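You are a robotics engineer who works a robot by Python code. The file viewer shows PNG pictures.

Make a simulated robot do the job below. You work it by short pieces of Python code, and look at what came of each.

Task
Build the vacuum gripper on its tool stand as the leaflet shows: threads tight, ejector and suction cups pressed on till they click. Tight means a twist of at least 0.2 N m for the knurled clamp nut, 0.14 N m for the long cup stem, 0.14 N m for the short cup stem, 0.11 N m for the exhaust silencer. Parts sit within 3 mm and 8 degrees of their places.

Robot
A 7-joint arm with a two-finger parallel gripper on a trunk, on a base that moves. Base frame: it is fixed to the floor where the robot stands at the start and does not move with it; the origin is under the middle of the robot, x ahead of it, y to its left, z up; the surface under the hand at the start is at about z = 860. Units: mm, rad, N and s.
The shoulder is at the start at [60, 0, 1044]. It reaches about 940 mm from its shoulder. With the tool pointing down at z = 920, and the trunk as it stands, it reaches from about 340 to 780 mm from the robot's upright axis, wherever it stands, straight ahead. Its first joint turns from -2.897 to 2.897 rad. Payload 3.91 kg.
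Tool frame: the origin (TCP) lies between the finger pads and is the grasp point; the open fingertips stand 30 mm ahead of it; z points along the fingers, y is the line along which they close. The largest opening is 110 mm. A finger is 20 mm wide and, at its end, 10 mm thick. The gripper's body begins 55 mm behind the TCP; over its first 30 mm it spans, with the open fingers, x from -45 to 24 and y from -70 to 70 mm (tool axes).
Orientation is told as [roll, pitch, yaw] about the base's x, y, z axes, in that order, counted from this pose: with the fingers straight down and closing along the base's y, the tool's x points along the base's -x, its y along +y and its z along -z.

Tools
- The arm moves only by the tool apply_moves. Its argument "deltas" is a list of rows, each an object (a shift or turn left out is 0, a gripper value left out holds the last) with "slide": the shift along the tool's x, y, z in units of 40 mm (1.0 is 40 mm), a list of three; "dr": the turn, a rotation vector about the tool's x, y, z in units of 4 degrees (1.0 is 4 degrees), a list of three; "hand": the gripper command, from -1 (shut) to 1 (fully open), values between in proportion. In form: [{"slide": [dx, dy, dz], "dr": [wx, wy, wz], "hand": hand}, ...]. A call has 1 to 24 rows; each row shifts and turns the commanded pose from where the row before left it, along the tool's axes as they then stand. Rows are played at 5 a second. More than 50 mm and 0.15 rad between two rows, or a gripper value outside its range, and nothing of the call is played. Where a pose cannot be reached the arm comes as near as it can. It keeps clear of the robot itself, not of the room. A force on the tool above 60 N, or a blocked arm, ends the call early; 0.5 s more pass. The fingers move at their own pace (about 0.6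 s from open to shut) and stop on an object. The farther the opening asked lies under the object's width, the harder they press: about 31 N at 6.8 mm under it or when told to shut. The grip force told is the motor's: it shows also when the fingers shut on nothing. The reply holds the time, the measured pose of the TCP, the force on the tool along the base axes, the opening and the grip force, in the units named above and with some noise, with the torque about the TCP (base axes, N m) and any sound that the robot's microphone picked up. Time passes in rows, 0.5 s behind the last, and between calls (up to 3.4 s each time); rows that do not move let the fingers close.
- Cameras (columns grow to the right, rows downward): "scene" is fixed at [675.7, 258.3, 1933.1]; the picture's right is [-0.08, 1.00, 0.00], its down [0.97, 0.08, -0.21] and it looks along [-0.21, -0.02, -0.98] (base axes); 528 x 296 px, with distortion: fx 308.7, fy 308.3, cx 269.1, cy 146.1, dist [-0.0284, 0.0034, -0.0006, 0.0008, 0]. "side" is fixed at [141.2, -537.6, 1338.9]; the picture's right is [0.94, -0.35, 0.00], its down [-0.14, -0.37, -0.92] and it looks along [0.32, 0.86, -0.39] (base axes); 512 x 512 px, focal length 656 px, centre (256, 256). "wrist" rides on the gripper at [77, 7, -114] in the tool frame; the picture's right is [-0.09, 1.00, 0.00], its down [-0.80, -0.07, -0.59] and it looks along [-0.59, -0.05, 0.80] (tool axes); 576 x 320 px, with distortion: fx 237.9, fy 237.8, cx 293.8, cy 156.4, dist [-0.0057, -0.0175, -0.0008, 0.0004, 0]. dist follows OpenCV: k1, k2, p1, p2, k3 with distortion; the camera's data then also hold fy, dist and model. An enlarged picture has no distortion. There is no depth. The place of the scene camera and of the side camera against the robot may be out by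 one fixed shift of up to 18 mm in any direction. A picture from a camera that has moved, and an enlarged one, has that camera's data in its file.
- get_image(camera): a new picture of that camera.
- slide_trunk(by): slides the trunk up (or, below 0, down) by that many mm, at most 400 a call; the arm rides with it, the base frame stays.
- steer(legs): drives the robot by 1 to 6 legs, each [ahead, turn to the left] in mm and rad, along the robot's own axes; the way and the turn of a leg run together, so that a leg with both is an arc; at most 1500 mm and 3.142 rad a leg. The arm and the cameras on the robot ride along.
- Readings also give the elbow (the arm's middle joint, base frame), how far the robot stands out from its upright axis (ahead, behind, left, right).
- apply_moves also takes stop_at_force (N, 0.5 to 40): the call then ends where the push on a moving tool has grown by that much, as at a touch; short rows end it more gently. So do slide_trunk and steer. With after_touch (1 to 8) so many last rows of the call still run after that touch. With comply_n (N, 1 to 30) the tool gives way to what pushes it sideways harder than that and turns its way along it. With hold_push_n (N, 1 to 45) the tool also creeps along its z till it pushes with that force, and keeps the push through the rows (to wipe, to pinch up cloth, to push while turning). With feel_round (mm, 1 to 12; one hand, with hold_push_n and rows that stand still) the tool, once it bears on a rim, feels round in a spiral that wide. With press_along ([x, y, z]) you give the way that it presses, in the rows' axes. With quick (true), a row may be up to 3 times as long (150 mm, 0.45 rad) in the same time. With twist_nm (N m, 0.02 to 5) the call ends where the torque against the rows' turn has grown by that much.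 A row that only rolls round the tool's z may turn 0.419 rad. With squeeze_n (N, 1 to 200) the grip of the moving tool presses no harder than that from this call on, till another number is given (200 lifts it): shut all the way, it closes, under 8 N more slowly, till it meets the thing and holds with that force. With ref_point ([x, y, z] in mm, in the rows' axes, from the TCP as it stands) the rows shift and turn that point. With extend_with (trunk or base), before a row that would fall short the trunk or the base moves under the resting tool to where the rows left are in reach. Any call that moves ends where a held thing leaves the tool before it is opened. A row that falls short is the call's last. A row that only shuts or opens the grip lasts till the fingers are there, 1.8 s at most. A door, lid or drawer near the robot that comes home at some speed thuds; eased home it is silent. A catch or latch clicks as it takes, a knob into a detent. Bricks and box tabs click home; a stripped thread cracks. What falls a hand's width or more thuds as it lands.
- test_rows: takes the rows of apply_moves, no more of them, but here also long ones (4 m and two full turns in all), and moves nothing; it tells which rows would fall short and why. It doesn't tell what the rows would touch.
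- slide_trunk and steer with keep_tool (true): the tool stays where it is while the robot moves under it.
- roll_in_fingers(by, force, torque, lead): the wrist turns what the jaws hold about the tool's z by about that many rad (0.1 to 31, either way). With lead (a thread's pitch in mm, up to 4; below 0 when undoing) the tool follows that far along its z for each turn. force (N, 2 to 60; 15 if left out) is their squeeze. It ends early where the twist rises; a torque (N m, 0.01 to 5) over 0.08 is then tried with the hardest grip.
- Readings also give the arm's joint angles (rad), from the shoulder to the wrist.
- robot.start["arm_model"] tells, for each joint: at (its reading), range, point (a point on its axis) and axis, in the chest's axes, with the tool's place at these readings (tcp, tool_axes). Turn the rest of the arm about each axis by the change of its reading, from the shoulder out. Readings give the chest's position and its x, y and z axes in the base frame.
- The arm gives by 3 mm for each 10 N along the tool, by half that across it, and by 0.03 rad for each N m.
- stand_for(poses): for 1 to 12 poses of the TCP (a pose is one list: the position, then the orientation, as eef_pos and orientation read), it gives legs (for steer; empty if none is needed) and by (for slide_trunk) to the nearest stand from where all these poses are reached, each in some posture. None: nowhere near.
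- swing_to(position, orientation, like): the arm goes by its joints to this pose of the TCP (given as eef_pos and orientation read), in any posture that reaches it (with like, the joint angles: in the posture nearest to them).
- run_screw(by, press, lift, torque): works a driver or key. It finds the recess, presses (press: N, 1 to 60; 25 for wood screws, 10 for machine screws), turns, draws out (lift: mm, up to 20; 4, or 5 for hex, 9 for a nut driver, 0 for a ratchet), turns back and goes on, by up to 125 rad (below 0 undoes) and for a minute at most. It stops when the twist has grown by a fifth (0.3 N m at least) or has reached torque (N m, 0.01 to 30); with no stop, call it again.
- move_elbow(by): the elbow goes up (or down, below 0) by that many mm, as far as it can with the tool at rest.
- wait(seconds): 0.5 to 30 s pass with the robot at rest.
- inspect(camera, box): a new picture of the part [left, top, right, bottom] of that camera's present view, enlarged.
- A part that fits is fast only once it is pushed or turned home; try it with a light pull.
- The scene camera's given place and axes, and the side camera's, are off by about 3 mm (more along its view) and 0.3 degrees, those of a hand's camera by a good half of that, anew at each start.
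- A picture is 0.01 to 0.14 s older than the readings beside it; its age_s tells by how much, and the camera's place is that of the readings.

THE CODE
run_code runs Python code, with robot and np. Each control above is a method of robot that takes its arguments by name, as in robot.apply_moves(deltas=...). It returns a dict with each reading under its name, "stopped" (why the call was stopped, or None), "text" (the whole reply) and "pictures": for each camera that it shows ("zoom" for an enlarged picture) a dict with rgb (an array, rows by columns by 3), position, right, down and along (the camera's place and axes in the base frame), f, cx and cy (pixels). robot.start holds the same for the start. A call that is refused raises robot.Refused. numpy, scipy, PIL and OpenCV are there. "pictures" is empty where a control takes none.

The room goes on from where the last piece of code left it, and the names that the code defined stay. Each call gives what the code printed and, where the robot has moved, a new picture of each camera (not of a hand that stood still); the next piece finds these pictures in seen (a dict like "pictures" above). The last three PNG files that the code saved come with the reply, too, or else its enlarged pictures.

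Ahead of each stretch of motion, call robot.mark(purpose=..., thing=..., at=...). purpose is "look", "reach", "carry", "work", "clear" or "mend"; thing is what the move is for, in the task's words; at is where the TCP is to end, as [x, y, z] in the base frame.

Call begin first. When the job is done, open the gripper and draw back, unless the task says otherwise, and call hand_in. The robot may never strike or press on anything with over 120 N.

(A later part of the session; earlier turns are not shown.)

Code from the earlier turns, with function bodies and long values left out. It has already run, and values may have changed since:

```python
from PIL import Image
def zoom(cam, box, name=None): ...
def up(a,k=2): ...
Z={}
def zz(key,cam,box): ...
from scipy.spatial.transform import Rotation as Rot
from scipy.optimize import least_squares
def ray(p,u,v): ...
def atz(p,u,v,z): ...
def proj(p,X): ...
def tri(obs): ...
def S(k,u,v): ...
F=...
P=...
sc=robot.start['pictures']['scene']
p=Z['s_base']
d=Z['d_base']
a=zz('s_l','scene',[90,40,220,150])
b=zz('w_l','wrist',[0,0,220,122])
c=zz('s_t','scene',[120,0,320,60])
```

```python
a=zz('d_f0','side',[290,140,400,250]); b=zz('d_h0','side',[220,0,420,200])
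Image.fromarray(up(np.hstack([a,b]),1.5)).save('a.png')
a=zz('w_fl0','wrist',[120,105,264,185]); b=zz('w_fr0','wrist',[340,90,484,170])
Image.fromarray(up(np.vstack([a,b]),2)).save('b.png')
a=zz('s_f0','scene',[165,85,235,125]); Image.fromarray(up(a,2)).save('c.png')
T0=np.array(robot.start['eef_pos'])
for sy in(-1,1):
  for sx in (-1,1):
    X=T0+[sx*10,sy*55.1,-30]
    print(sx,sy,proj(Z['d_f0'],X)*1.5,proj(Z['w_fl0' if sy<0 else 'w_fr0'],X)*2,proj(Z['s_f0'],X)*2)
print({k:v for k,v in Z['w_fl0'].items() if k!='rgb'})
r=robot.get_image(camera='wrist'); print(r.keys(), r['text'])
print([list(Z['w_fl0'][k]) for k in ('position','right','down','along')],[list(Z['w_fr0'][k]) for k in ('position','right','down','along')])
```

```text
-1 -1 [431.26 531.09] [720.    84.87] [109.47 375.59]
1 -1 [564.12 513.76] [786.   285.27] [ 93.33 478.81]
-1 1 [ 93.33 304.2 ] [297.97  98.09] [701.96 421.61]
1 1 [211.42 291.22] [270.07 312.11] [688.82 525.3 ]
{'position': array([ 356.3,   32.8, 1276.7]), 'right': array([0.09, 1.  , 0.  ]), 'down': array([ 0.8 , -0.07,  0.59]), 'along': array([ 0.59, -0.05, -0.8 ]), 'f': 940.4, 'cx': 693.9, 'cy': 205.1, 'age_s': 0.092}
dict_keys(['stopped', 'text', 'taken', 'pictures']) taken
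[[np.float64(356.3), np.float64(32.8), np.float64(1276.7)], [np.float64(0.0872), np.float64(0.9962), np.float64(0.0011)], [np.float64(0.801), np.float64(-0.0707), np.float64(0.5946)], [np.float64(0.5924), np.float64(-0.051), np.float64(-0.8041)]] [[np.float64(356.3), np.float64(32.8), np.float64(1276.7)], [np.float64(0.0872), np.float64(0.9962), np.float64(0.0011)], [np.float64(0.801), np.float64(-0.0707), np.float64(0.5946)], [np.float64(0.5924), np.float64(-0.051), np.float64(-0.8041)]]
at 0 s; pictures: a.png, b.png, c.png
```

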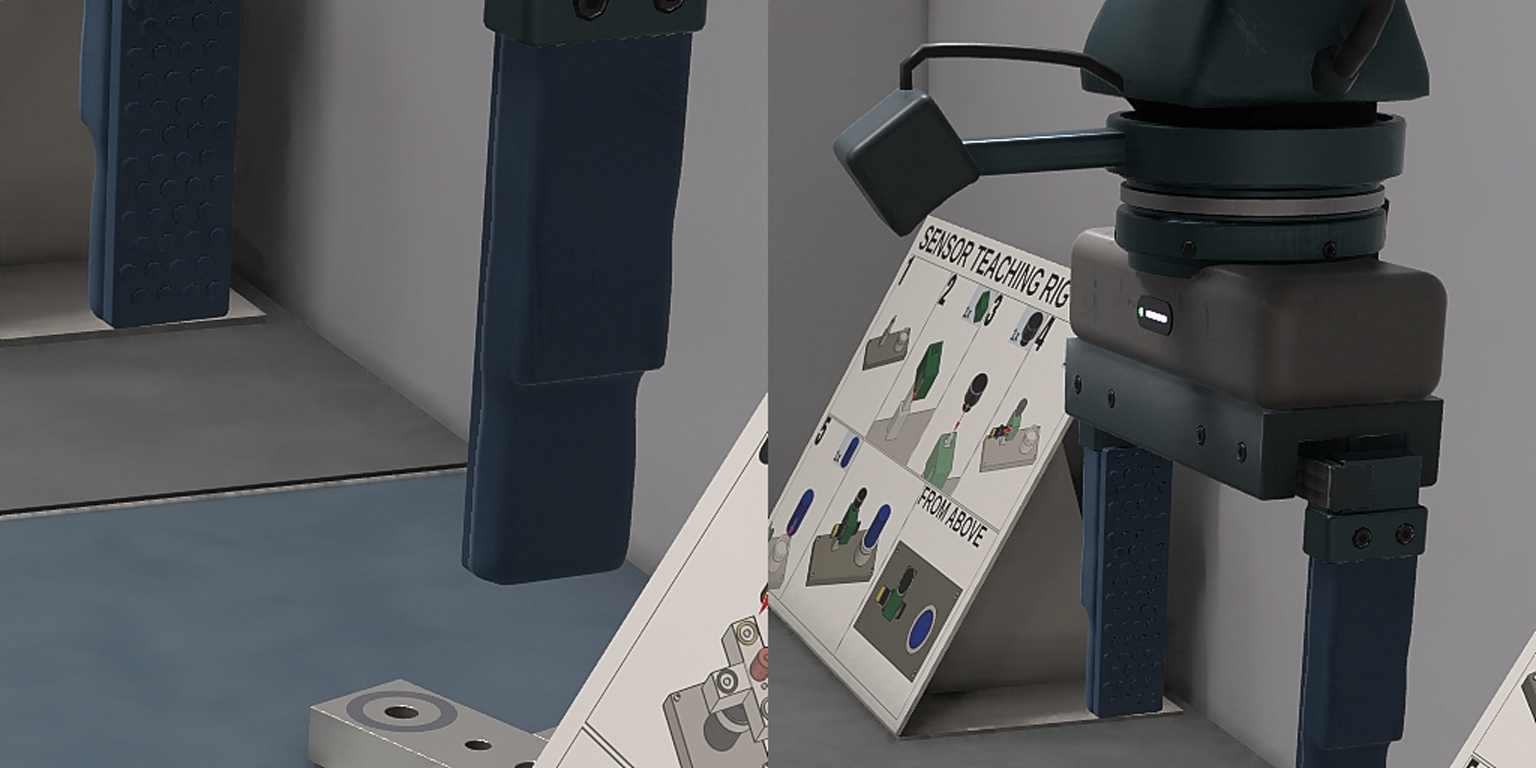

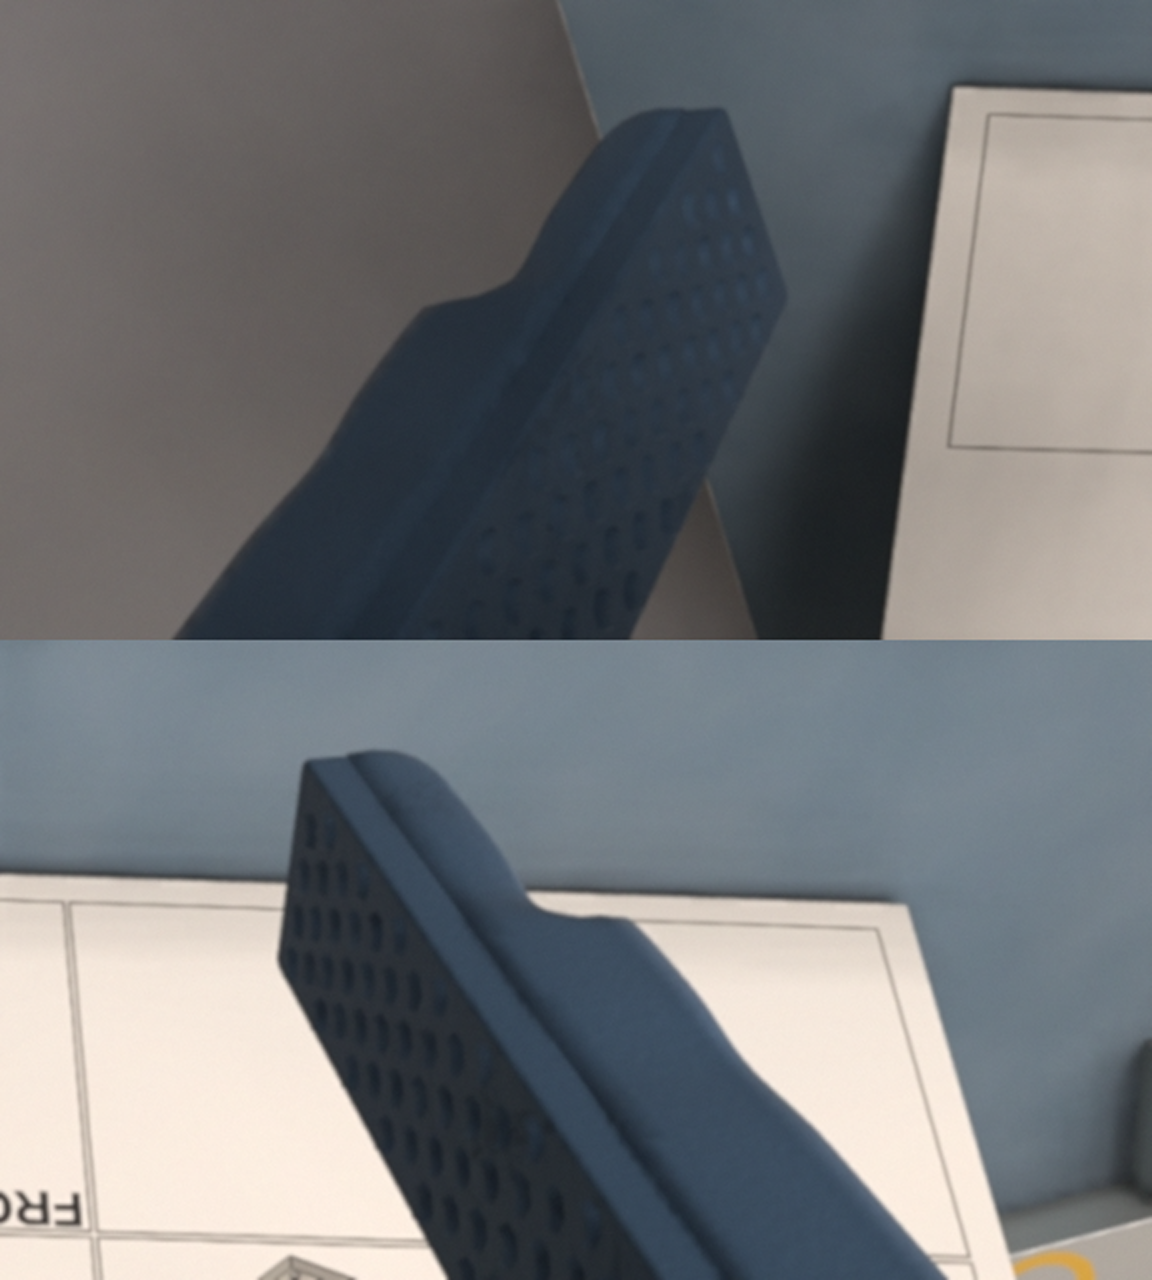

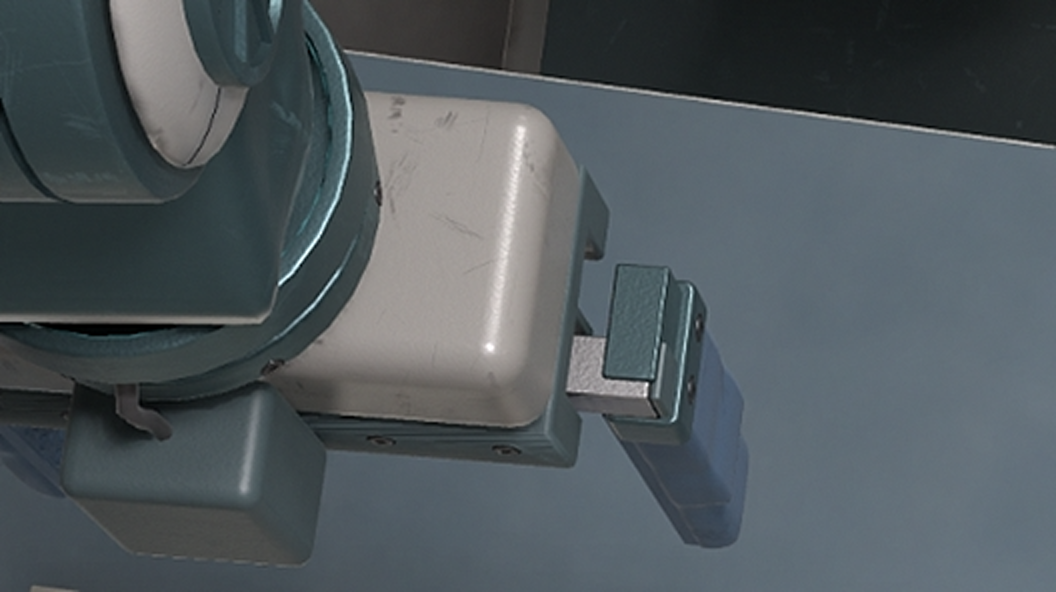

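```python
def simlegs(legs):
    x=y=h=0;ml=me=1e9
    leg=np.array([[270,-85],[270,-150],[315,-85]])
    for a,t in legs:
        for i in range(100):
            h+=t/200;x+=a/100*np.cos(h);y+=a/100*np.sin(h);h+=t/200
            R=np.array([[np.cos(h),-np.sin(h)],[np.sin(h),np.cos(h)]])
            l=(leg-[x,y])@R; dd=np.maximum(np.abs(l)-[250,235],0); ml=min(ml,np.linalg.norm(dd,axis=1).min())
            c=np.array([[170,-122],[170,220]])@R.T+[x,y]; me=min(me,(250+0.0636*c[:,1]-c[:,0]).min())
        print('   after leg',np.array([x,y,h]),'minleg',round(ml),'edge',round(me)); ml=me=1e9
    sh=np.array([x+60*np.cos(h),y+60*np.sin(h)])
    print(legs,'shoulder',sh,[round(np.linalg.norm(sh-q)) for q in ([716,440],[525,581],[438,333],[480,-111])])
simlegs([[-110,0],[0,.95],[230,0]])
simlegs([[-130,0.2],[30,.75],[240,-0.1]])
simlegs([[-130,0.2],[20,.8],[250,-0.2]])
print(atz(Z['s_cross'],500,280,860), [atz(sc,u,v,860) for u,v in[(330,272),(400,282)]], [atz(sc,u,v,z) for u,v,z in[(290,196,862),(286,249,1080)]])
```

```text
after leg [-110.    0.    0.] minleg 21 edge 73
   after leg [-110.      0.      0.95] minleg 46 edge 150
   after leg [ 23.79 187.09   0.95] minleg 124 edge 44
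[[-110, 0], [0, 0.95], [230, 0]] shoulder [ 58.69 235.89] [688, 580, 392, 546]
   after leg [-129.14  -12.96    0.2 ] minleg 21 edge 73
   after leg [-104.55    2.98    0.95] minleg 50 edge 153
   after leg [ 44.58 190.9    0.85] minleg 116 edge 17
[[-130, 0.2], [30, 0.75], [240, -0.1]] shoulder [ 84.18 235.98] [664, 560, 367, 526]
   after leg [-129.14  -12.96    0.2 ] minleg 21 edge 73
   after leg [-113.07   -1.96    1.  ] minleg 55 edge 160
   after leg [ 42.08 193.54   0.8 ] minleg 122 edge 17
[[-130, 0.2], [20, 0.8], [250, -0.2]] shoulder [ 83.88 236.58] [664, 560, 367, 527]
[776.95 583.88 860.  ] [array([844.96, 471.64, 860.  ]), array([857.1 , 699.27, 860.  ])] [array([610.68, 324.97, 862.  ]), array([ 762.64,  310.06, 1080.  ])]
at 0 s; pictures: none, as the robot has not moved
```

```python
robot.mark(purpose='reach',thing='spacer disc (drive to a stand that reaches all parts)',at=[280,550,1163])
r=robot.steer(legs=[[-130,0.15],[20,0.85]])
print(r['text'])
```

```text
t: 3.6
eef_pos: [108.0, 377.0, 1163.0]
orientation: [0.0, -0.001, 0.987]
wrist_force: [-0.3, -0.3, -0.4]
moment: [-0.01, -0.03, 0.0]
opening: 110.2
gripper_force: 0.1
joint angles: [-0.072, -0.03, -0.003, 1.871, 0.0, 1.3, 0.07]
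elbow: [-61.0, 75.6, 1423.0]
trunk travel left (down, up): [-489.0, 121.0]
robot x, y, heading: [-109.0, -1.0, 0.988]
stands out: [478.0, 251.0, 258.0, 258.0]
chest position: [-110.0, 1.3, 1042.8]
chest axes: [[0.5516, 0.8341, 0.0001], [-0.8341, 0.5516, -0.0001], [-0.0002, -0.0001, 1.0]]
at 4 s; pictures: scene, wrist, side
```

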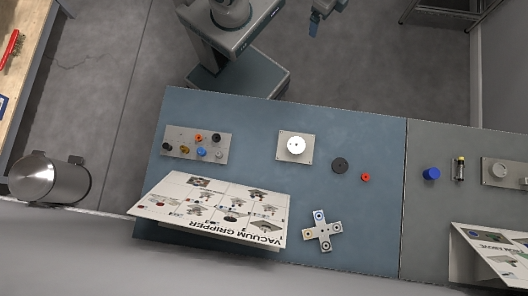

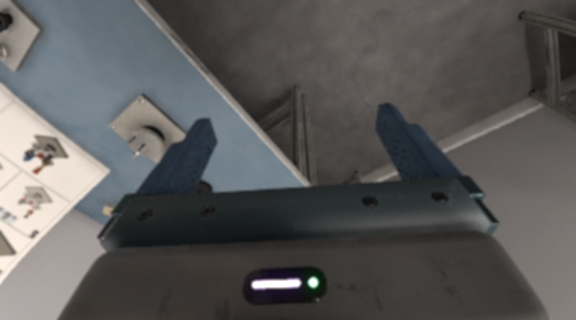

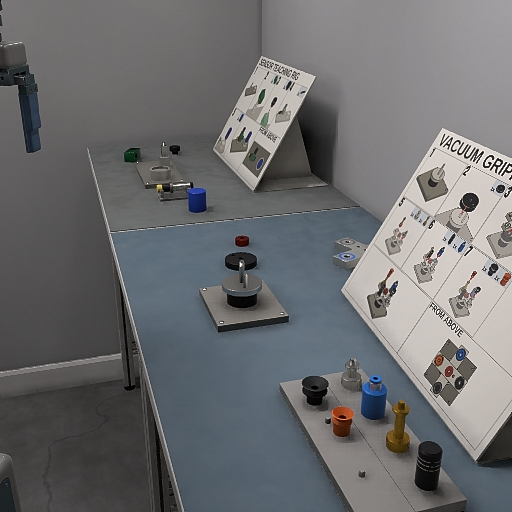

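```python
LOG=[(robot.start,robot.start['pictures']['wrist']),(r,seen['wrist'])]
a=zz('d_f1','side',[0,100,70,170]); b=zz('s_f1','scene',[290,0,361,40]); c=zz('w_st1','wrist',[90,85,234,165])
Image.fromarray(a).save('a.png');Image.fromarray(up(b,2)).save('b.png');Image.fromarray(up(c,2)).save('c.png')
r=robot.steer(legs=[[232,-0.08]])
print(r['text'])
```

```text
t: 5.6
eef_pos: [273.4, 546.0, 1163.9]
orientation: [-0.001, -0.001, 0.906]
wrist_force: [0.2, -0.3, -0.3]
moment: [0.0, -0.04, -0.03]
opening: 110.2
gripper_force: 0.1
joint angles: [-0.073, -0.03, -0.003, 1.871, 0.0, 1.3, 0.07]
elbow: [78.5, 258.1, 1424.9]
trunk travel left (down, up): [-489.0, 121.0]
robot x, y, heading: [28.1, 189.0, 0.907]
stands out: [478.0, 253.0, 258.0, 258.0]
chest position: [25.3, 189.0, 1043.9]
chest axes: [[0.6164, 0.7874, -0.0003], [-0.7874, 0.6164, -0.0001], [0.0001, 0.0003, 1.0]]
at 6 s; pictures: scene, wrist, side, a.png, b.png, c.png
```

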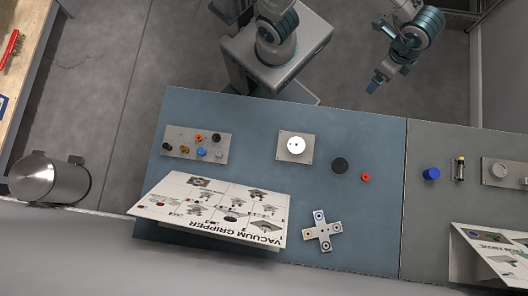

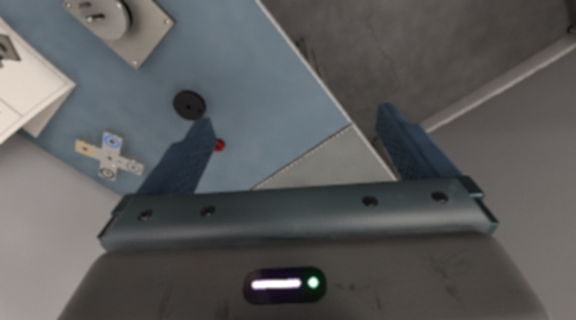

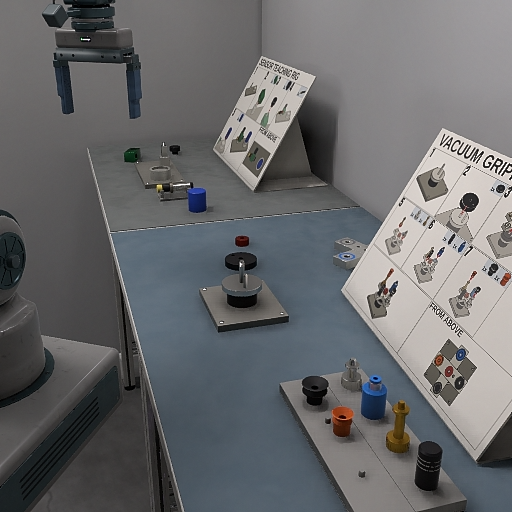

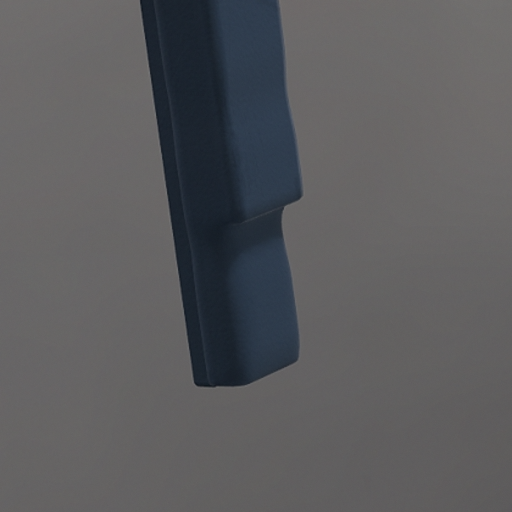

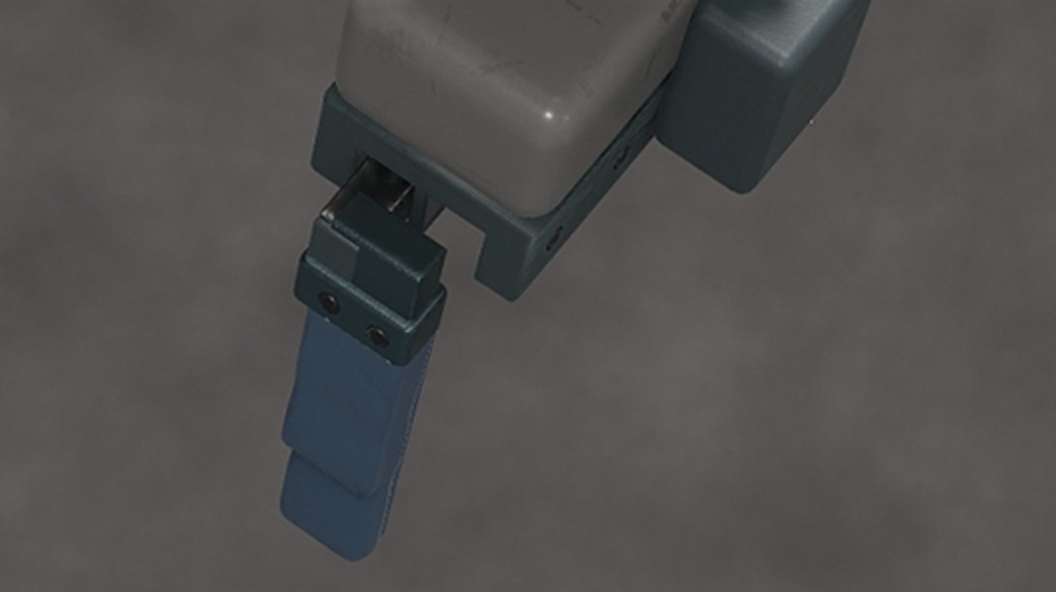

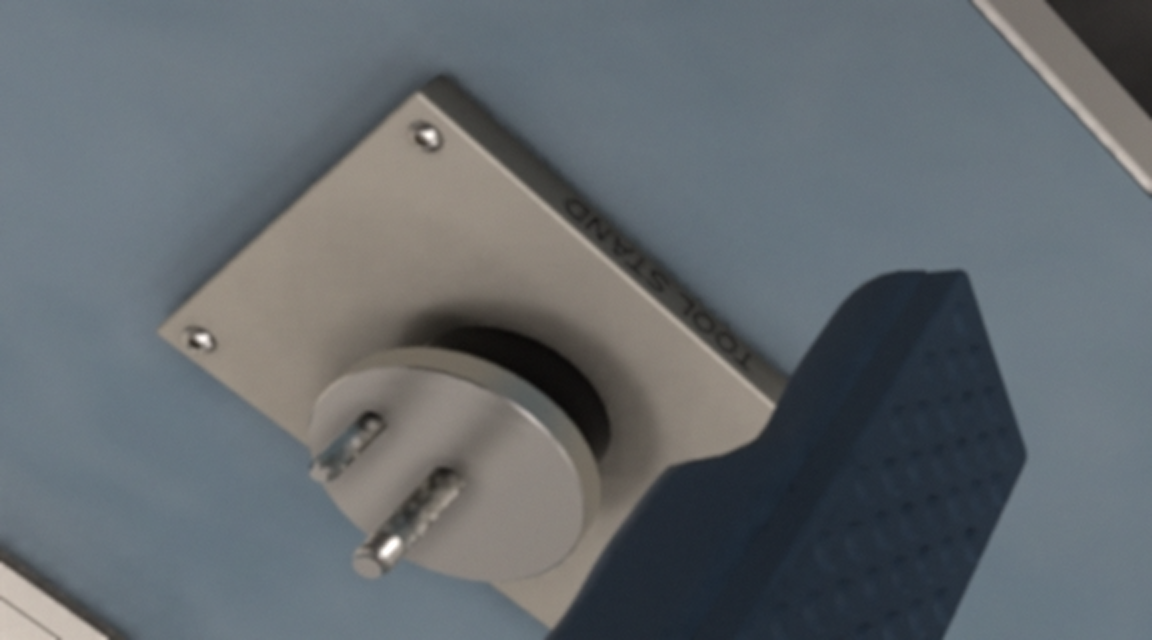

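```python
LOG.append((r,seen['wrist']))
a=zz('d_f2','side',[50,40,150,140]); b=zz('s_f2','scene',[350,60,421,100]); c=zz('w_st2','wrist',[50,0,194,80]); d=zz('w_c2','wrist',[60,85,240,185])
Image.fromarray(up(a,2)).save('a.png');Image.fromarray(up(b,2)).save('b.png');Image.fromarray(up(np.vstack([c,d]),2)).save('c.png')
R0=np.diag([-1.,1,-1])
def Rof(o): return Rot.from_euler('xyz',o).as_matrix()@R0
def camR(p):
    M=np.stack([p['right'],p['down'],p['along']],1);U,_,V=np.linalg.svd(M);return U@V
for rr,p in LOG:
    R=Rof(rr['orientation']); print(R.T@(p['position']-rr['eef_pos']), np.round(Rot.from_matrix(R.T@camR(p)).as_rotvec(),4).tolist(),p['position'])
print(Z['w_st1']['position'],Z['w_st2']['position'],Z['w_c2']['position'],Z['w_tray']['position'])
```

```text
[  76.69    6.84 -113.11] [-0.4832, -0.5251, 1.5987] [ 356.3   32.8 1276.7]
[  75.88    6.37 -113.98] [-0.4807, -0.526, 1.5957] [  60.8  317.1 1276.9]
[  77.37    7.64 -113.19] [-0.481, -0.5251, 1.5965] [ 219.5  489.8 1277. ]
[  60.8  317.1 1276.9] [ 219.5  489.8 1277. ] [ 219.5  489.8 1277. ] [ 356.3   32.8 1276.7]
at 6 s; pictures: a.png, b.png, c.png
```

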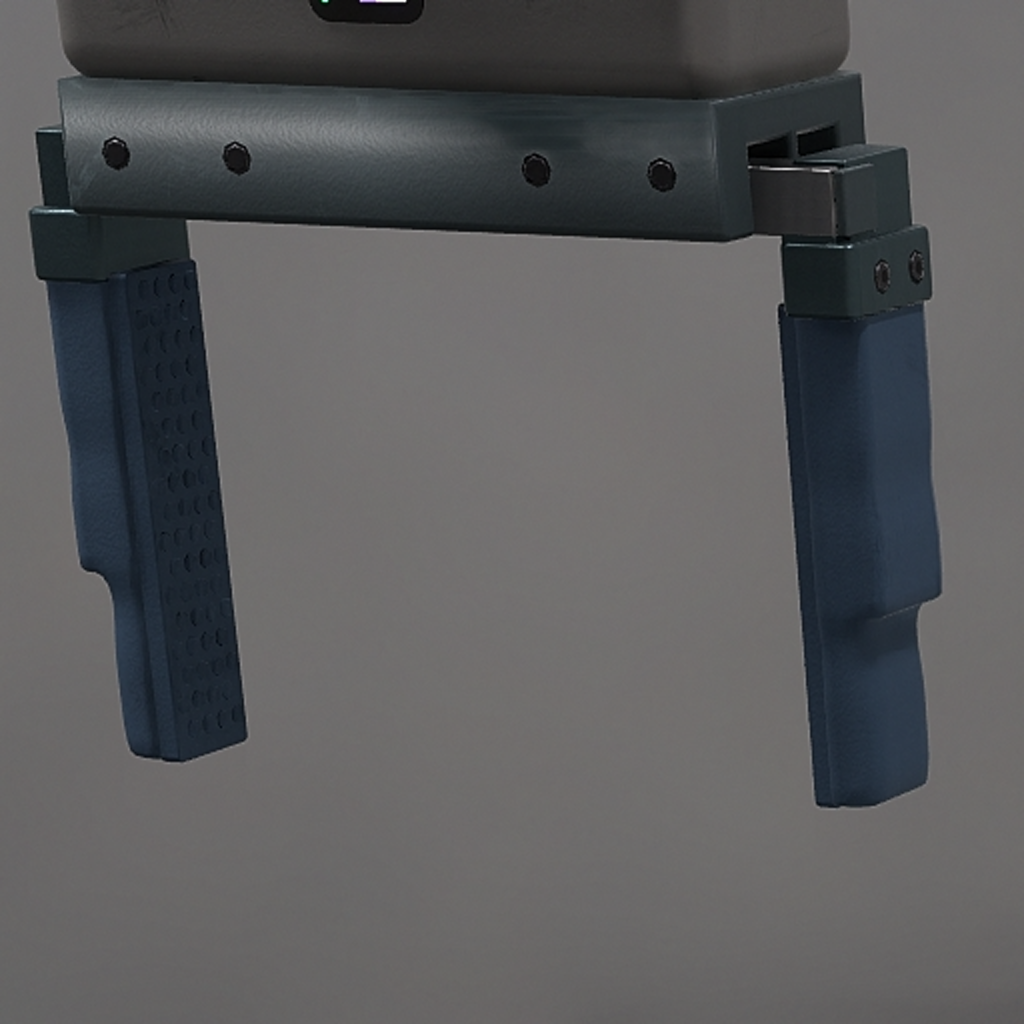

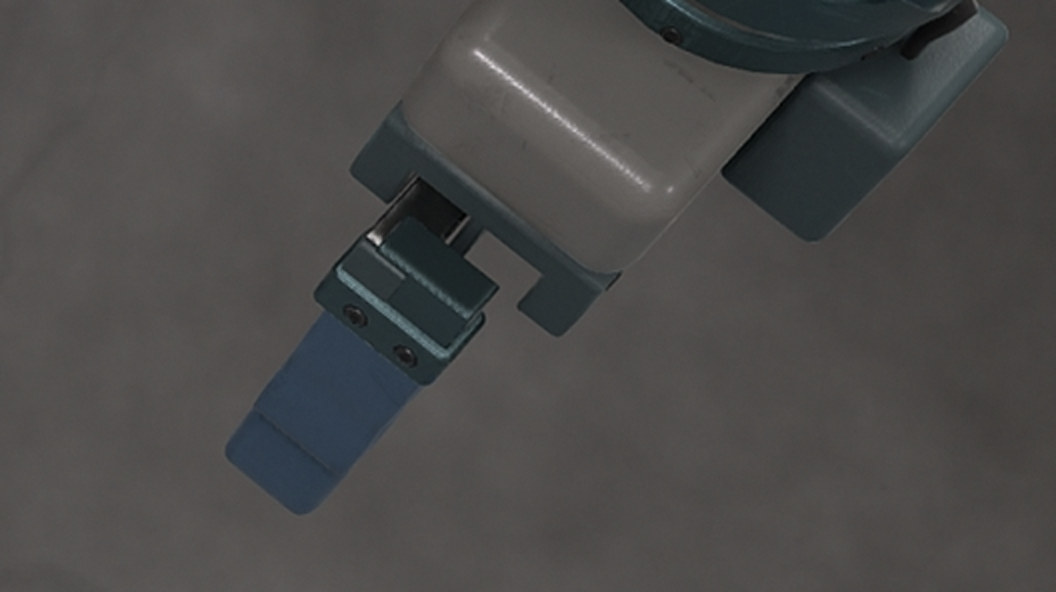

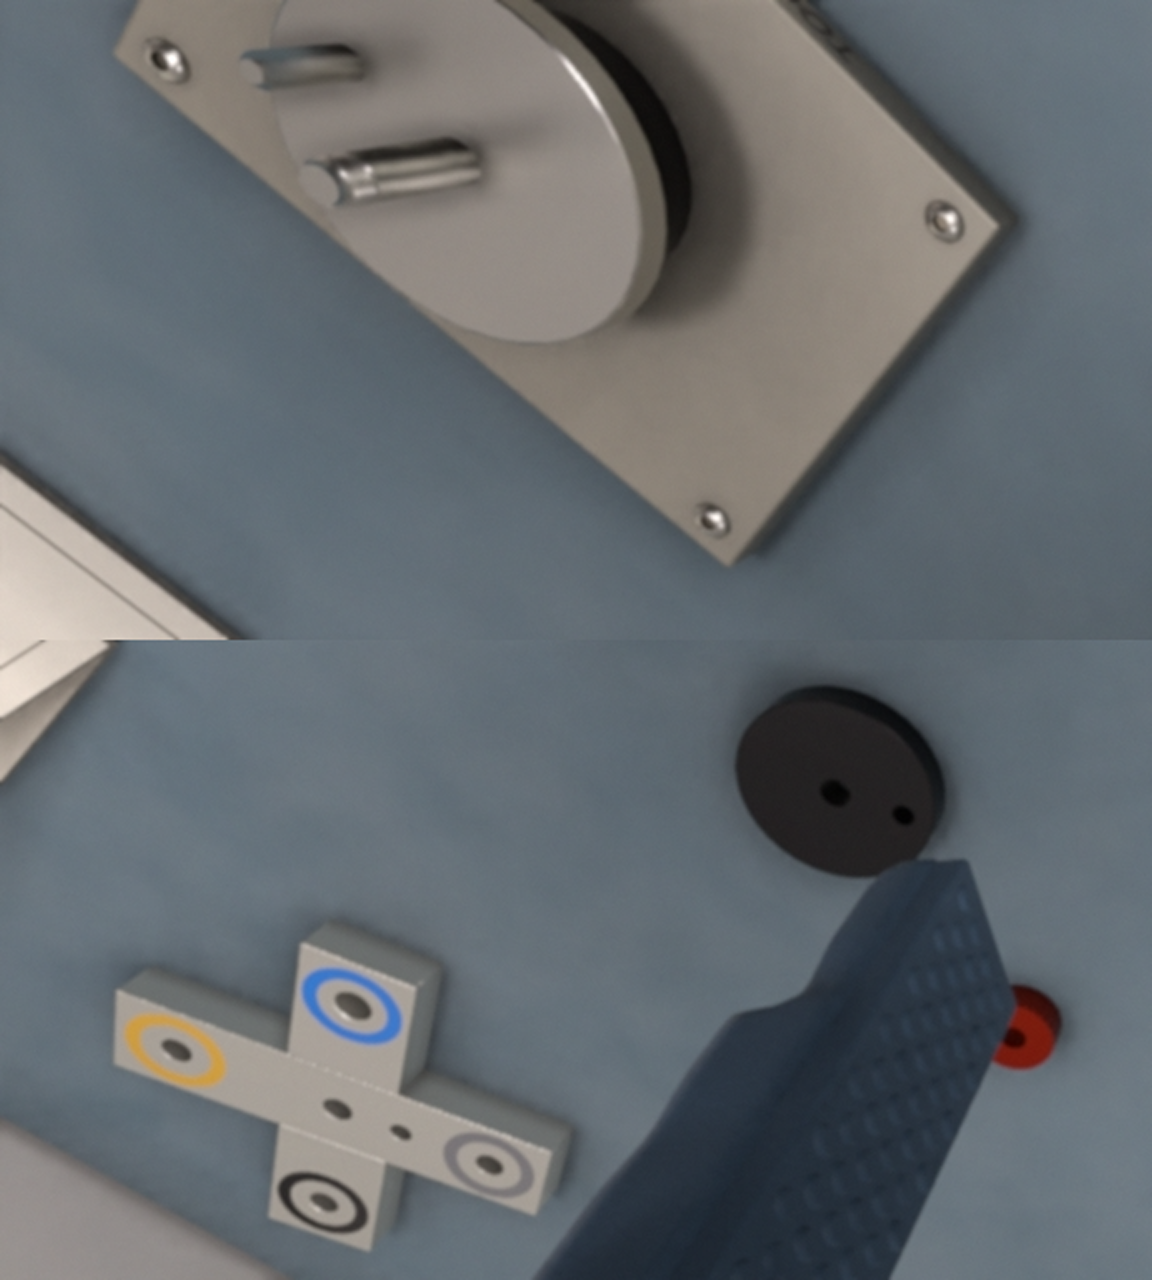

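```python
Rm=R0.T@camR(robot.start['pictures']['wrist']); tm=np.array([76.7,6.7,-113.6])
def toolpose(p):
    R=camR(p)@Rm.T; return np.array(p['position'])-R@tm, R
def U(k,u,v,s=2,ox=0,oy=0): return (k,(u-ox+.5)/s-.5,(v-oy+.5)/s-.5)
F['stud']+=[U('w_st1',369,564),U('w_st2',319,183)]
F['pin']+=[U('w_st2',253,70)]
F['scr_nr']+=[U('w_st1',426,137)]
F['scr_fr']+=[U('w_st1',198,341),U('w_st2',162,61)]
F['scr_nl']+=[U('w_st2',942,220)]
F['scr_fl']=[S('s_stand',493,419),('w_stand',292,243),U('w_st2',709,522)]
F['pl_nr']=[S('s_stand',119,23),('d_stand',124,436),U('w_st1',421,92)]
F['pl_nl']=[S('s_stand',558,84),('d_stand',22,234),U('w_st2',999,226)]
F['pl_fr']=[S('s_stand',66,388),('d_stand',505,380),U('w_st2',115,53),U('w_st1',158,331)]
for k,u,v in [('disc',835,793),('disch',903,815),('nut',1014,1038),('c_blue',352,1005),('c_yel',176,1050),('c_mid',338,1109),('c_pin',401,1132),('c_grey',489,1165),('c_blk',323,1202)]:
    F[k].append(U('w_c2',u,v,2,0,640))
# tool-fixed points: (picture,u,v, wrist picture that gives the pose)
TP={'x+y+':[(U('d_f0',115,328,1.5),'w_fl0'),(U('w_fr0',304,121),'w_fl0'),(U('d_f2',180,762),'w_st2')],
'x-y+':[(U('d_f0',229,316,1.5),'w_fl0'),(U('w_fr0',278,322),'w_fl0'),(U('d_f2',247,740),'w_st2')],
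'x+y-':[(U('d_f0',463,566,1.5),'w_fl0'),(U('w_fl0',724,108),'w_fl0'),(('d_f1',194,386),'w_st1'),(U('d_f2',816,806),'w_st2')],
'x-y-':[(U('w_fl0',788,297),'w_fl0')],
'A':[(U('d_h0',1362,538,1.5,768),'w_fl0'),(U('s_f1',329,302),'w_st1'),(U('d_f2',882,275),'w_st2'),(U('s_f2',355,316),'w_st2')],
'B':[(U('d_h0',1406,534,1.5,768),'w_fl0'),(U('s_f1',377,336),'w_st1'),(U('d_f2',918,266),'w_st2'),(U('s_f2',405,356),'w_st2')]}
CAL=np.zeros(18)
def kind(p):
    P=np.array(p['position'])
    return 's' if abs(P[2]-1933.1)<.2 else 'd' if np.linalg.norm(P-[141.2,-537.6,1338.9])<.3 else 'w'
def cor(p,c=None):
    if isinstance(p,str): p=Z[p]
    c=CAL if c is None else c
    k=kind(p); i={'s':0,'d':6,'w':12}[k]; 
    if '_R' not in p: p['_R']=camR(p)
    R=p['_R']; R2=R@Rot.from_rotvec(c[i+3:i+6]).as_matrix()
    pos=np.array(p['position'])+(R@Rm.T@c[i:i+3] if k=='w' else c[i:i+3])
    return dict(position=pos,right=R2[:,0],down=R2[:,1],along=R2[:,2],f=p['f'],cx=p['cx'],cy=p['cy'])
def bundle(verbose=True):
    global CAL,PT,TPP
    names=list(F); x0=np.r_[np.zeros(18),9.7,30,4.5,68,-41,np.concatenate([tri(F[n])[0] for n in names])]
    def res(x,lab=False):
        c=x[:18];w,tz,ax,ay,az=x[18:23];out=[];labs=[];cc={}
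        def C(k):
            if k not in cc: cc[k]=cor(k,c)
            return cc[k]
        def add(k,u,v,X,n):
            p=C(k);dist=(X-p['position'])@p['along']; sig=np.hypot(0.6,0.12*p['f']/dist)
            e=(proj(p,X)-[u,v]);out.extend(e/sig);labs.append((n,k,e*dist/p['f'],e/sig))
        for i,n in enumerate(names):
            for k,u,v in F[n]: add(k,u,v,x[23+3*i:26+3*i],n)
        tp={'x+y+':[w,55.1,tz],'x-y+':[-w,55.1,tz],'x+y-':[w,-55.1,tz],'x-y-':[-w,-55.1,tz],'A':[ax,-ay,az],'B':[-ax,-ay,az]}
        for n in TP:
            for (k,u,v),wk in TP[n]:
                t,R=toolpose(Z[wk]); add(k,u,v,t+R@np.array(tp[n]),n)
        out.extend((c[0:3]-c[6:9])/4);out.extend((c[0:3]+c[6:9])/2/10);out.extend(c[3:6]/.005);out.extend(c[9:12]/.005);out.extend(c[12:15]/1.5);out.extend(c[15:18]/.003)
        out.extend([(w-9.8)/.4,(tz-30)/.3])
        return labs if lab else np.array(out)
    s=least_squares(res,x0,loss='soft_l1',x_scale='jac')
    CAL=s.x[:18];PT={n:s.x[23+3*i:26+3*i] for i,n in enumerate(names)};TPP=s.x[18:23]
    cov=np.linalg.inv(s.jac.T@s.jac);sd=np.sqrt(np.diag(cov))
    print('cost',s.cost,len(s.fun)-len(s.x),'tool',TPP)
    for i in(0,6,12): print(CAL[i:i+3],np.degrees(CAL[i+3:i+6]),sd[i:i+3])
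    if verbose:
        for i,n in enumerate(names): print(n,PT[n],sd[23+3*i:26+3*i])
    for n,k,e,es in res(s.x,True):
        if np.abs(es).max()>2: print('  big',n,k,e)
bundle()
```

```text
cost 80.93061290323269 139 tool [  9.49  29.98   5.49  72.2  -48.64]
[-3.87  5.38  0.87] [ 0.03 -0.22 -0.  ] [1.56 1.16 0.71]
[-0.47  7.21  5.02] [-0.27 -0.01  0.17] [0.59 0.41 0.52]
[ 1.26 -0.15  0.64] [ 0.07 -0.06  0.02] [0.28 0.24 0.39]
stud [435.07 333.32 940.62] [0.25 0.3  0.44]
pin [434.19 313.29 927.1 ] [0.27 0.34 0.52]
scr_nr [384.84 279.71 873.62] [0.27 0.42 0.54]
scr_nl [391.75 392.84 873.67] [0.29 0.36 0.63]
scr_fr [478.22 273.72 873.87] [0.29 0.35 0.46]
disc [488.01 492.34 872.02] [0.35 0.41 0.48]
disch [479.34 510.25 871.99] [0.36 0.42 0.49]
nut [521.13 581.23 872.95] [0.39 0.5  0.53]
c_blue [666.01 425.78 875.52] [0.43 0.46 0.54]
c_grey [698.9  486.77 875.36] [0.45 0.51 0.58]
c_pin [707.15 458.93 875.25] [0.45 0.48 0.57]
c_mid [712.73 439.87 875.22] [0.47 0.48 0.63]
c_blk [759.65 453.7  874.97] [0.51 0.58 0.76]
c_yel [726.52 392.93 875.57] [0.49 0.47 0.66]
short [486.6   70.05 911.41] [0.32 0.43 0.52]
ej [483.28  10.57 921.64] [0.29 0.33 0.48]
long [479.47 -49.14 931.03] [0.38 0.35 0.49]
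sil [ 476.38 -108.41  918.43] [0.35 0.39 0.53]
peg [427.64  14.32 879.3 ] [0.3  0.38 0.53]
cupk [430.08  55.9  898.12] [0.3  0.39 0.52]
cupo [434.4   -6.26 898.42] [0.3  0.37 0.52]
tr_fl [516.68  98.97 872.94] [0.34 0.37 0.53]
scr_fl [485.36 386.97 873.57] [0.38 0.38 0.57]
pl_nr [377.14 273.46 871.1 ] [0.29 0.42 0.49]
pl_nl [384.68 400.92 871.68] [0.33 0.36 0.47]
pl_fr [485.4  265.85 871.53] [0.31 0.36 0.47]
  big stud w_stand [ 0.17 -0.63]
  big stud w_st1 [-1.04  0.09]
  big pin d_stand [-0.15 -0.45]
  big scr_nr w_stand [ 0.6  -0.13]
  big scr_nr w_st1 [-1.1  -0.17]
  big scr_nl d_stand [0.17 0.55]
  big scr_fr w_stand [ 0.76 -0.08]
  big scr_fr w_st1 [-1.14 -0.25]
  big long w_tray [0.03 0.92]
  big sil w_tray [-0.38  1.32]
  big pl_nl s_stand [ 0.53 -0.66]
  big pl_fr w_st1 [-1.06 -0.42]
  big x+y- d_f0 [-0.25 -0.39]
  big x+y- w_fl0 [ 0.63 -0.05]
  big x+y- d_f2 [-1.1  -0.25]
  big x-y- w_fl0 [ 0.48 -0.1 ]
at 6 s; pictures: none, as the robot has not moved
```

```python
def ring(k,xy,l,r_):
    p=cor(k); xy=np.array(xy[:2]); n=np.r_[xy-p['position'][:2],0]; n/=np.linalg.norm(n); out=[]
    for u,v in (l,r_):
        o,d=ray(p,u,v); out.append(o+d*((np.r_[xy,0]-o)@n)/(d@n))
    m=(out[0]+out[1])/2
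    return 'dia %.1f z %.1f off %.1f'%(np.linalg.norm(out[0]-out[1]),m[2],np.cross(n,m-np.r_[xy,0])[2])
s=PT['stud']
print('flange top',ring('d_stand',s,(144,203),(363,203)))
print('stud',ring('d_disc',s,(235,400),(276,400)),'thread low',ring('d_disc',s,(234,368),(275,368)),'top',ring('d_disc',s,(238,327),(270,327)))
print('pin',ring('d_stand',PT['pin'],(262,231),(283,231)))
print('disc top',ring('d_disc',PT['disc'],(118,307),(376,307)),'bot',ring('d_disc',PT['disc'],(120,352),(375,352)),'hole',ring('d_disc',PT['disc'],(226,306),(267,306)),ring('d_disc',PT['disch'],(170,282),(200,282)))
print('nut',ring('d_disc',PT['nut'],(201,145),(313,145)),ring('d_disc',PT['nut'],(202,195),(313,195)),ring('d_disc',PT['nut'],(239,145),(275,145)))
s=PT['short'];print('short tip',ring('d_tray',s,(279,60),(313,60)),'collar',ring('d_tray',s,(258,74),(333,76)),'knurl top',ring('d_tray',s,(239,133),(344,137)),'bot',ring('d_tray',s,(237,172),(340,176)))
s=PT['long'];print('long tip',ring('d_tray2',s,(169,55),(208,57)),'collar',ring('d_tray2',s,(143,68),(230,72)),'knurl top',ring('d_tray2',s,(110,209),(231,216)),'bot',ring('d_tray2',s,(107,252),(227,259)))
s=PT['sil'];print('sil top',ring('d_tray2',s,(273,271),(398,281)),'bot',ring('d_tray2',s,(254,440),(375,452)))
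s=PT['ej'];print('ej top',ring('d_tray',s,(345,195),(472,203)),'bot',ring('d_tray',s,(337,314),(461,322)))
s=PT['cupk'];print('cupk lip',ring('d_tray',s,(34,170),(173,174)),'bellow',ring('d_tray',s,(37,204),(167,208)),'bot',ring('d_tray',s,(59,257),(139,260)))
s=PT['cupo'];print('cupo lip',ring('d_tray',s,(188,320),(301,326)),'bellow',ring('d_tray',s,(191,358),(294,364)),'bot',ring('d_tray',s,(195,414),(282,419)))
p=cor('s_cross')
cs=[atz(p,*S('s_cross',u,v)[1:],875.3) for u,v in [(197,663),(540,589),(562,679),(219,754),(295,505),(380,486),(466,843),(380,863)]]
print(np.array(cs)); print([np.linalg.norm(cs[a]-cs[b]) for a,b in[(0,1),(1,2),(4,5),(5,6)]])
print('cross th',ring('d_cross',cs[4],(249,321),(249,321.1)),ring('d_cross',cs[4],(247,381),(247,381.1)))
ang=lambda a,b:np.degrees(np.arctan2(*(PT[b]-PT[a])[1::-1]))
print(ang('stud','pin'),ang('scr_nl','scr_nr'),ang('scr_fl','scr_fr'),ang('disc','disch'),ang('c_yel','c_grey'),ang('c_blue','c_blk'))
print([np.linalg.norm(PT[k]-PT['c_mid']) for k in('c_yel','c_grey','c_blue','c_blk','c_pin')])
```

```text
flange top dia 62.6 z 904.1 off -0.2
stud dia 7.8 z 925.6 off -0.3 thread low dia 7.8 z 932.3 off -0.2 top dia 6.1 z 940.8 off -0.2
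pin dia 5.9 z 904.6 off 0.2
disc top dia 57.9 z 871.7 off 0.1 bot dia 57.4 z 860.7 off 0.1 hole dia 9.2 z 872.0 off 0.2 dia 6.8 z 871.9 off 0.1
nut dia 27.0 z 872.9 off -0.0 dia 26.9 z 859.8 off -0.0 dia 8.7 z 872.9 off -0.0
short tip dia 8.0 z 907.3 off -0.3 collar dia 17.7 z 903.1 off -0.4 knurl top dia 25.0 z 886.2 off -0.4 bot dia 24.7 z 875.0 off -0.3
long tip dia 7.8 z 926.0 off -0.6 collar dia 17.5 z 922.5 off -0.4 knurl top dia 24.8 z 886.3 off -0.1 bot dia 24.8 z 875.1 off -0.3
sil top dia 23.1 z 916.8 off -0.1 bot dia 23.0 z 875.4 off -0.2
ej top dia 27.8 z 907.4 off -0.1 bot dia 27.7 z 875.2 off -0.2
cupk lip dia 31.9 z 898.2 off -0.1 bellow dia 30.0 z 888.8 off -0.1 bot dia 18.6 z 874.2 off 0.1
cupo lip dia 24.1 z 898.5 off -0.1 bellow dia 22.1 z 888.5 off -0.2 bot dia 18.8 z 873.7 off -0.1
[[715.69 371.2  875.3 ]
 [677.88 499.51 875.3 ]
 [710.24 508.84 875.3 ]
 [747.98 381.38 875.3 ]
 [654.28 405.11 875.3 ]
 [644.5  437.2  875.3 ]
 [772.23 474.98 875.3 ]
 [781.96 443.36 875.3 ]]
[np.float64(133.7693056679963), np.float64(33.680151594238325), np.float64(33.546743212137), np.float64(133.2052890054747)]
cross th dia 0.0 z 874.6 off 0.5 dia 0.0 z 860.1 off 0.2
-92.51681601786787 -93.4946962776489 -93.60689707076207 115.83240270093034 106.40167013735459 16.60730594095662
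[np.float64(48.92287137102712), np.float64(48.89074292577953), np.float64(48.799673582684335), np.float64(48.91122178553185), np.float64(19.85770154521603)]
at 6 s; pictures: none, as the robot has not moved
```

```python
def pose():
    p=robot.get_image(camera='wrist')['pictures']['wrist']; return toolpose(p)
def rpy(R): return np.degrees(Rot.from_matrix(R@R0.T).as_euler('xyz'))
def Ry(y): return Rot.from_euler('z',y,degrees=True).as_matrix()@R0
def H(mm): return float(np.clip(mm/55-1,-1,1))
def rounded(P,rad):
    P=[np.array(p,float) for p in P]; out=[P[0]]
    for i in range(1,len(P)-1):
        a,b,c=P[i-1],P[i],P[i+1];la,lc=np.linalg.norm(a-b),np.linalg.norm(c-b)
        rr=rad[i-1] if hasattr(rad,'__len__') else rad
        ra=min(rr,la*(1 if i==1 else .5));rc=min(rr*1.5,lc*(1 if i==len(P)-2 else .5)) if i<len(P)-2 else min(rr,lc)
        p0=b+(a-b)/la*ra;p2=b+(c-b)/lc*rc
        out+=[(1-t)**2*p0+2*t*(1-t)*b+t*t*p2 for t in np.linspace(0,1,20)]
    out.append(P[-1]); return np.array(out)
def prof(n,ramp=3):
    i=np.arange(n); v=np.minimum(1,np.minimum(i+.7,n-i-.5)/ramp); return np.cumsum(v)/v.sum()
def plan(pts,yaw=None,hand=None,rad=35,vmax=42,n=None,ywin=(0,0),hrow=0,start=None,tilt=None):
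    t,R=start or pose(); y0=rpy(R)[2]; yaw=y0 if yaw is None else yaw
    D=rounded([t]+list(pts),rad); s=np.r_[0,np.cumsum(np.linalg.norm(np.diff(D,axis=0),axis=1))]
    e0=Rot.from_matrix(R@Ry(y0).T).as_rotvec(); e1=np.zeros(3) if tilt is None else np.array(tilt)
    N=max(n or 2,sum(ywin)+1)
    while True:
        u=prof(N); m=N-sum(ywin); w=np.r_[np.zeros(ywin[0]),prof(m,1.5),np.ones(ywin[1])]
        if np.diff(np.r_[0,u]).max()*s[-1]<=vmax and np.diff(np.r_[0,w]).max()*abs(np.radians(yaw-y0))<=.147: break
        N+=1
    rows=[];tp,Rp=t,R
    for i in range(N):
        q=np.array([np.interp(u[i]*s[-1],s,D[:,k]) for k in range(3)]);Rq=Rot.from_rotvec(e0*(1-w[i])+e1*w[i]).as_matrix()@Ry(y0+(yaw-y0)*w[i])
        row={'slide':(Rp.T@(q-tp)/40).tolist(),'dr':(np.degrees(Rot.from_matrix(Rp.T@Rq).as_rotvec())/4).tolist()}
        if hand is not None and i>=hrow: row['hand']=H(hand)
        rows.append(row);tp,Rp=q,Rq
    return rows
def rep(r,full=False):
    p=robot.get_image(camera='wrist')['pictures']['wrist'];t,R=toolpose(p);LOG.append((r,p))
    std=('t:','eef_pos','orientation','wrist_force','moment','opening','gripper_force','joint angles','elbow','trunk travel','robot x','stands out','chest')
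    print('t',r['t'],'tcp',t,'rpy',rpy(R),'F',r['wrist_force'],'M',r['moment'],'open',r['opening'],'grip',r['gripper_force'],'stopped',r['stopped'],[l for l in r['text'].split('\n') if not l.startswith(std)])
    if full: print(r['text'])
    return r
def play(rows,**kw):
    for i in range(0,len(rows),24):
        r=robot.apply_moves(deltas=rows[i:i+24],**kw)
        if r['stopped']: break
    return rep(r)
def go(pts,yaw=None,hand=None,kw={},**k): 
    rows=plan(pts,yaw,hand,**k); print('rows',len(rows)); return play(rows,**kw)
D=PT['disc']
rows=plan([[D[0],D[1],1030],[D[0],D[1],935]],10.4,80,rad=70,ywin=(0,2))
print(robot.test_rows(deltas=rows)['text'])
robot.mark(purpose='reach',thing='spacer disc',at=[D[0],D[1],892.5])
r=play(rows);print(r['text'])
a=zz('w_d3','wrist',[200,40,380,140]);Image.fromarray(up(a,2)).save('a.png')
a=zz('d_f3','side',[195,170,295,270]);Image.fromarray(up(a,2)).save('b.png')
```

```text
every row is in reach
t 8.1 tcp [488.22 493.53 933.27] rpy [-0.08  0.18 10.48] F [0.1, -0.8, -1.0] M [0.0, 0.0, 0.01] open 80.1 grip 0.1 stopped None ["joints allow a turn about the tool's z of: [3.491, -4.189]"]
t: 8.1
eef_pos: [487.8, 492.5, 934.9]
orientation: [-0.001, 0.003, 0.185]
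wrist_force: [0.1, -0.8, -1.0]
moment: [0.0, 0.0, 0.01]
opening: 80.1
gripper_force: 0.1
joint angles: [0.201, 0.524, -0.209, 1.827, 0.145, 0.81, 0.239]
elbow: [239.4, 372.1, 1354.0]
joints allow a turn about the tool's z of: [3.491, -4.189]
trunk travel left (down, up): [-489.0, 121.0]
robot x, y, heading: [28.1, 189.1, 0.907]
stands out: [584.0, 253.0, 258.0, 258.0]
chest position: [25.4, 188.9, 1043.9]
chest axes: [[0.6165, 0.7874, -0.0002], [-0.7874, 0.6165, 0.0], [0.0001, 0.0001, 1.0]]
at 8 s; pictures: scene, wrist, side, a.png, b.png
```

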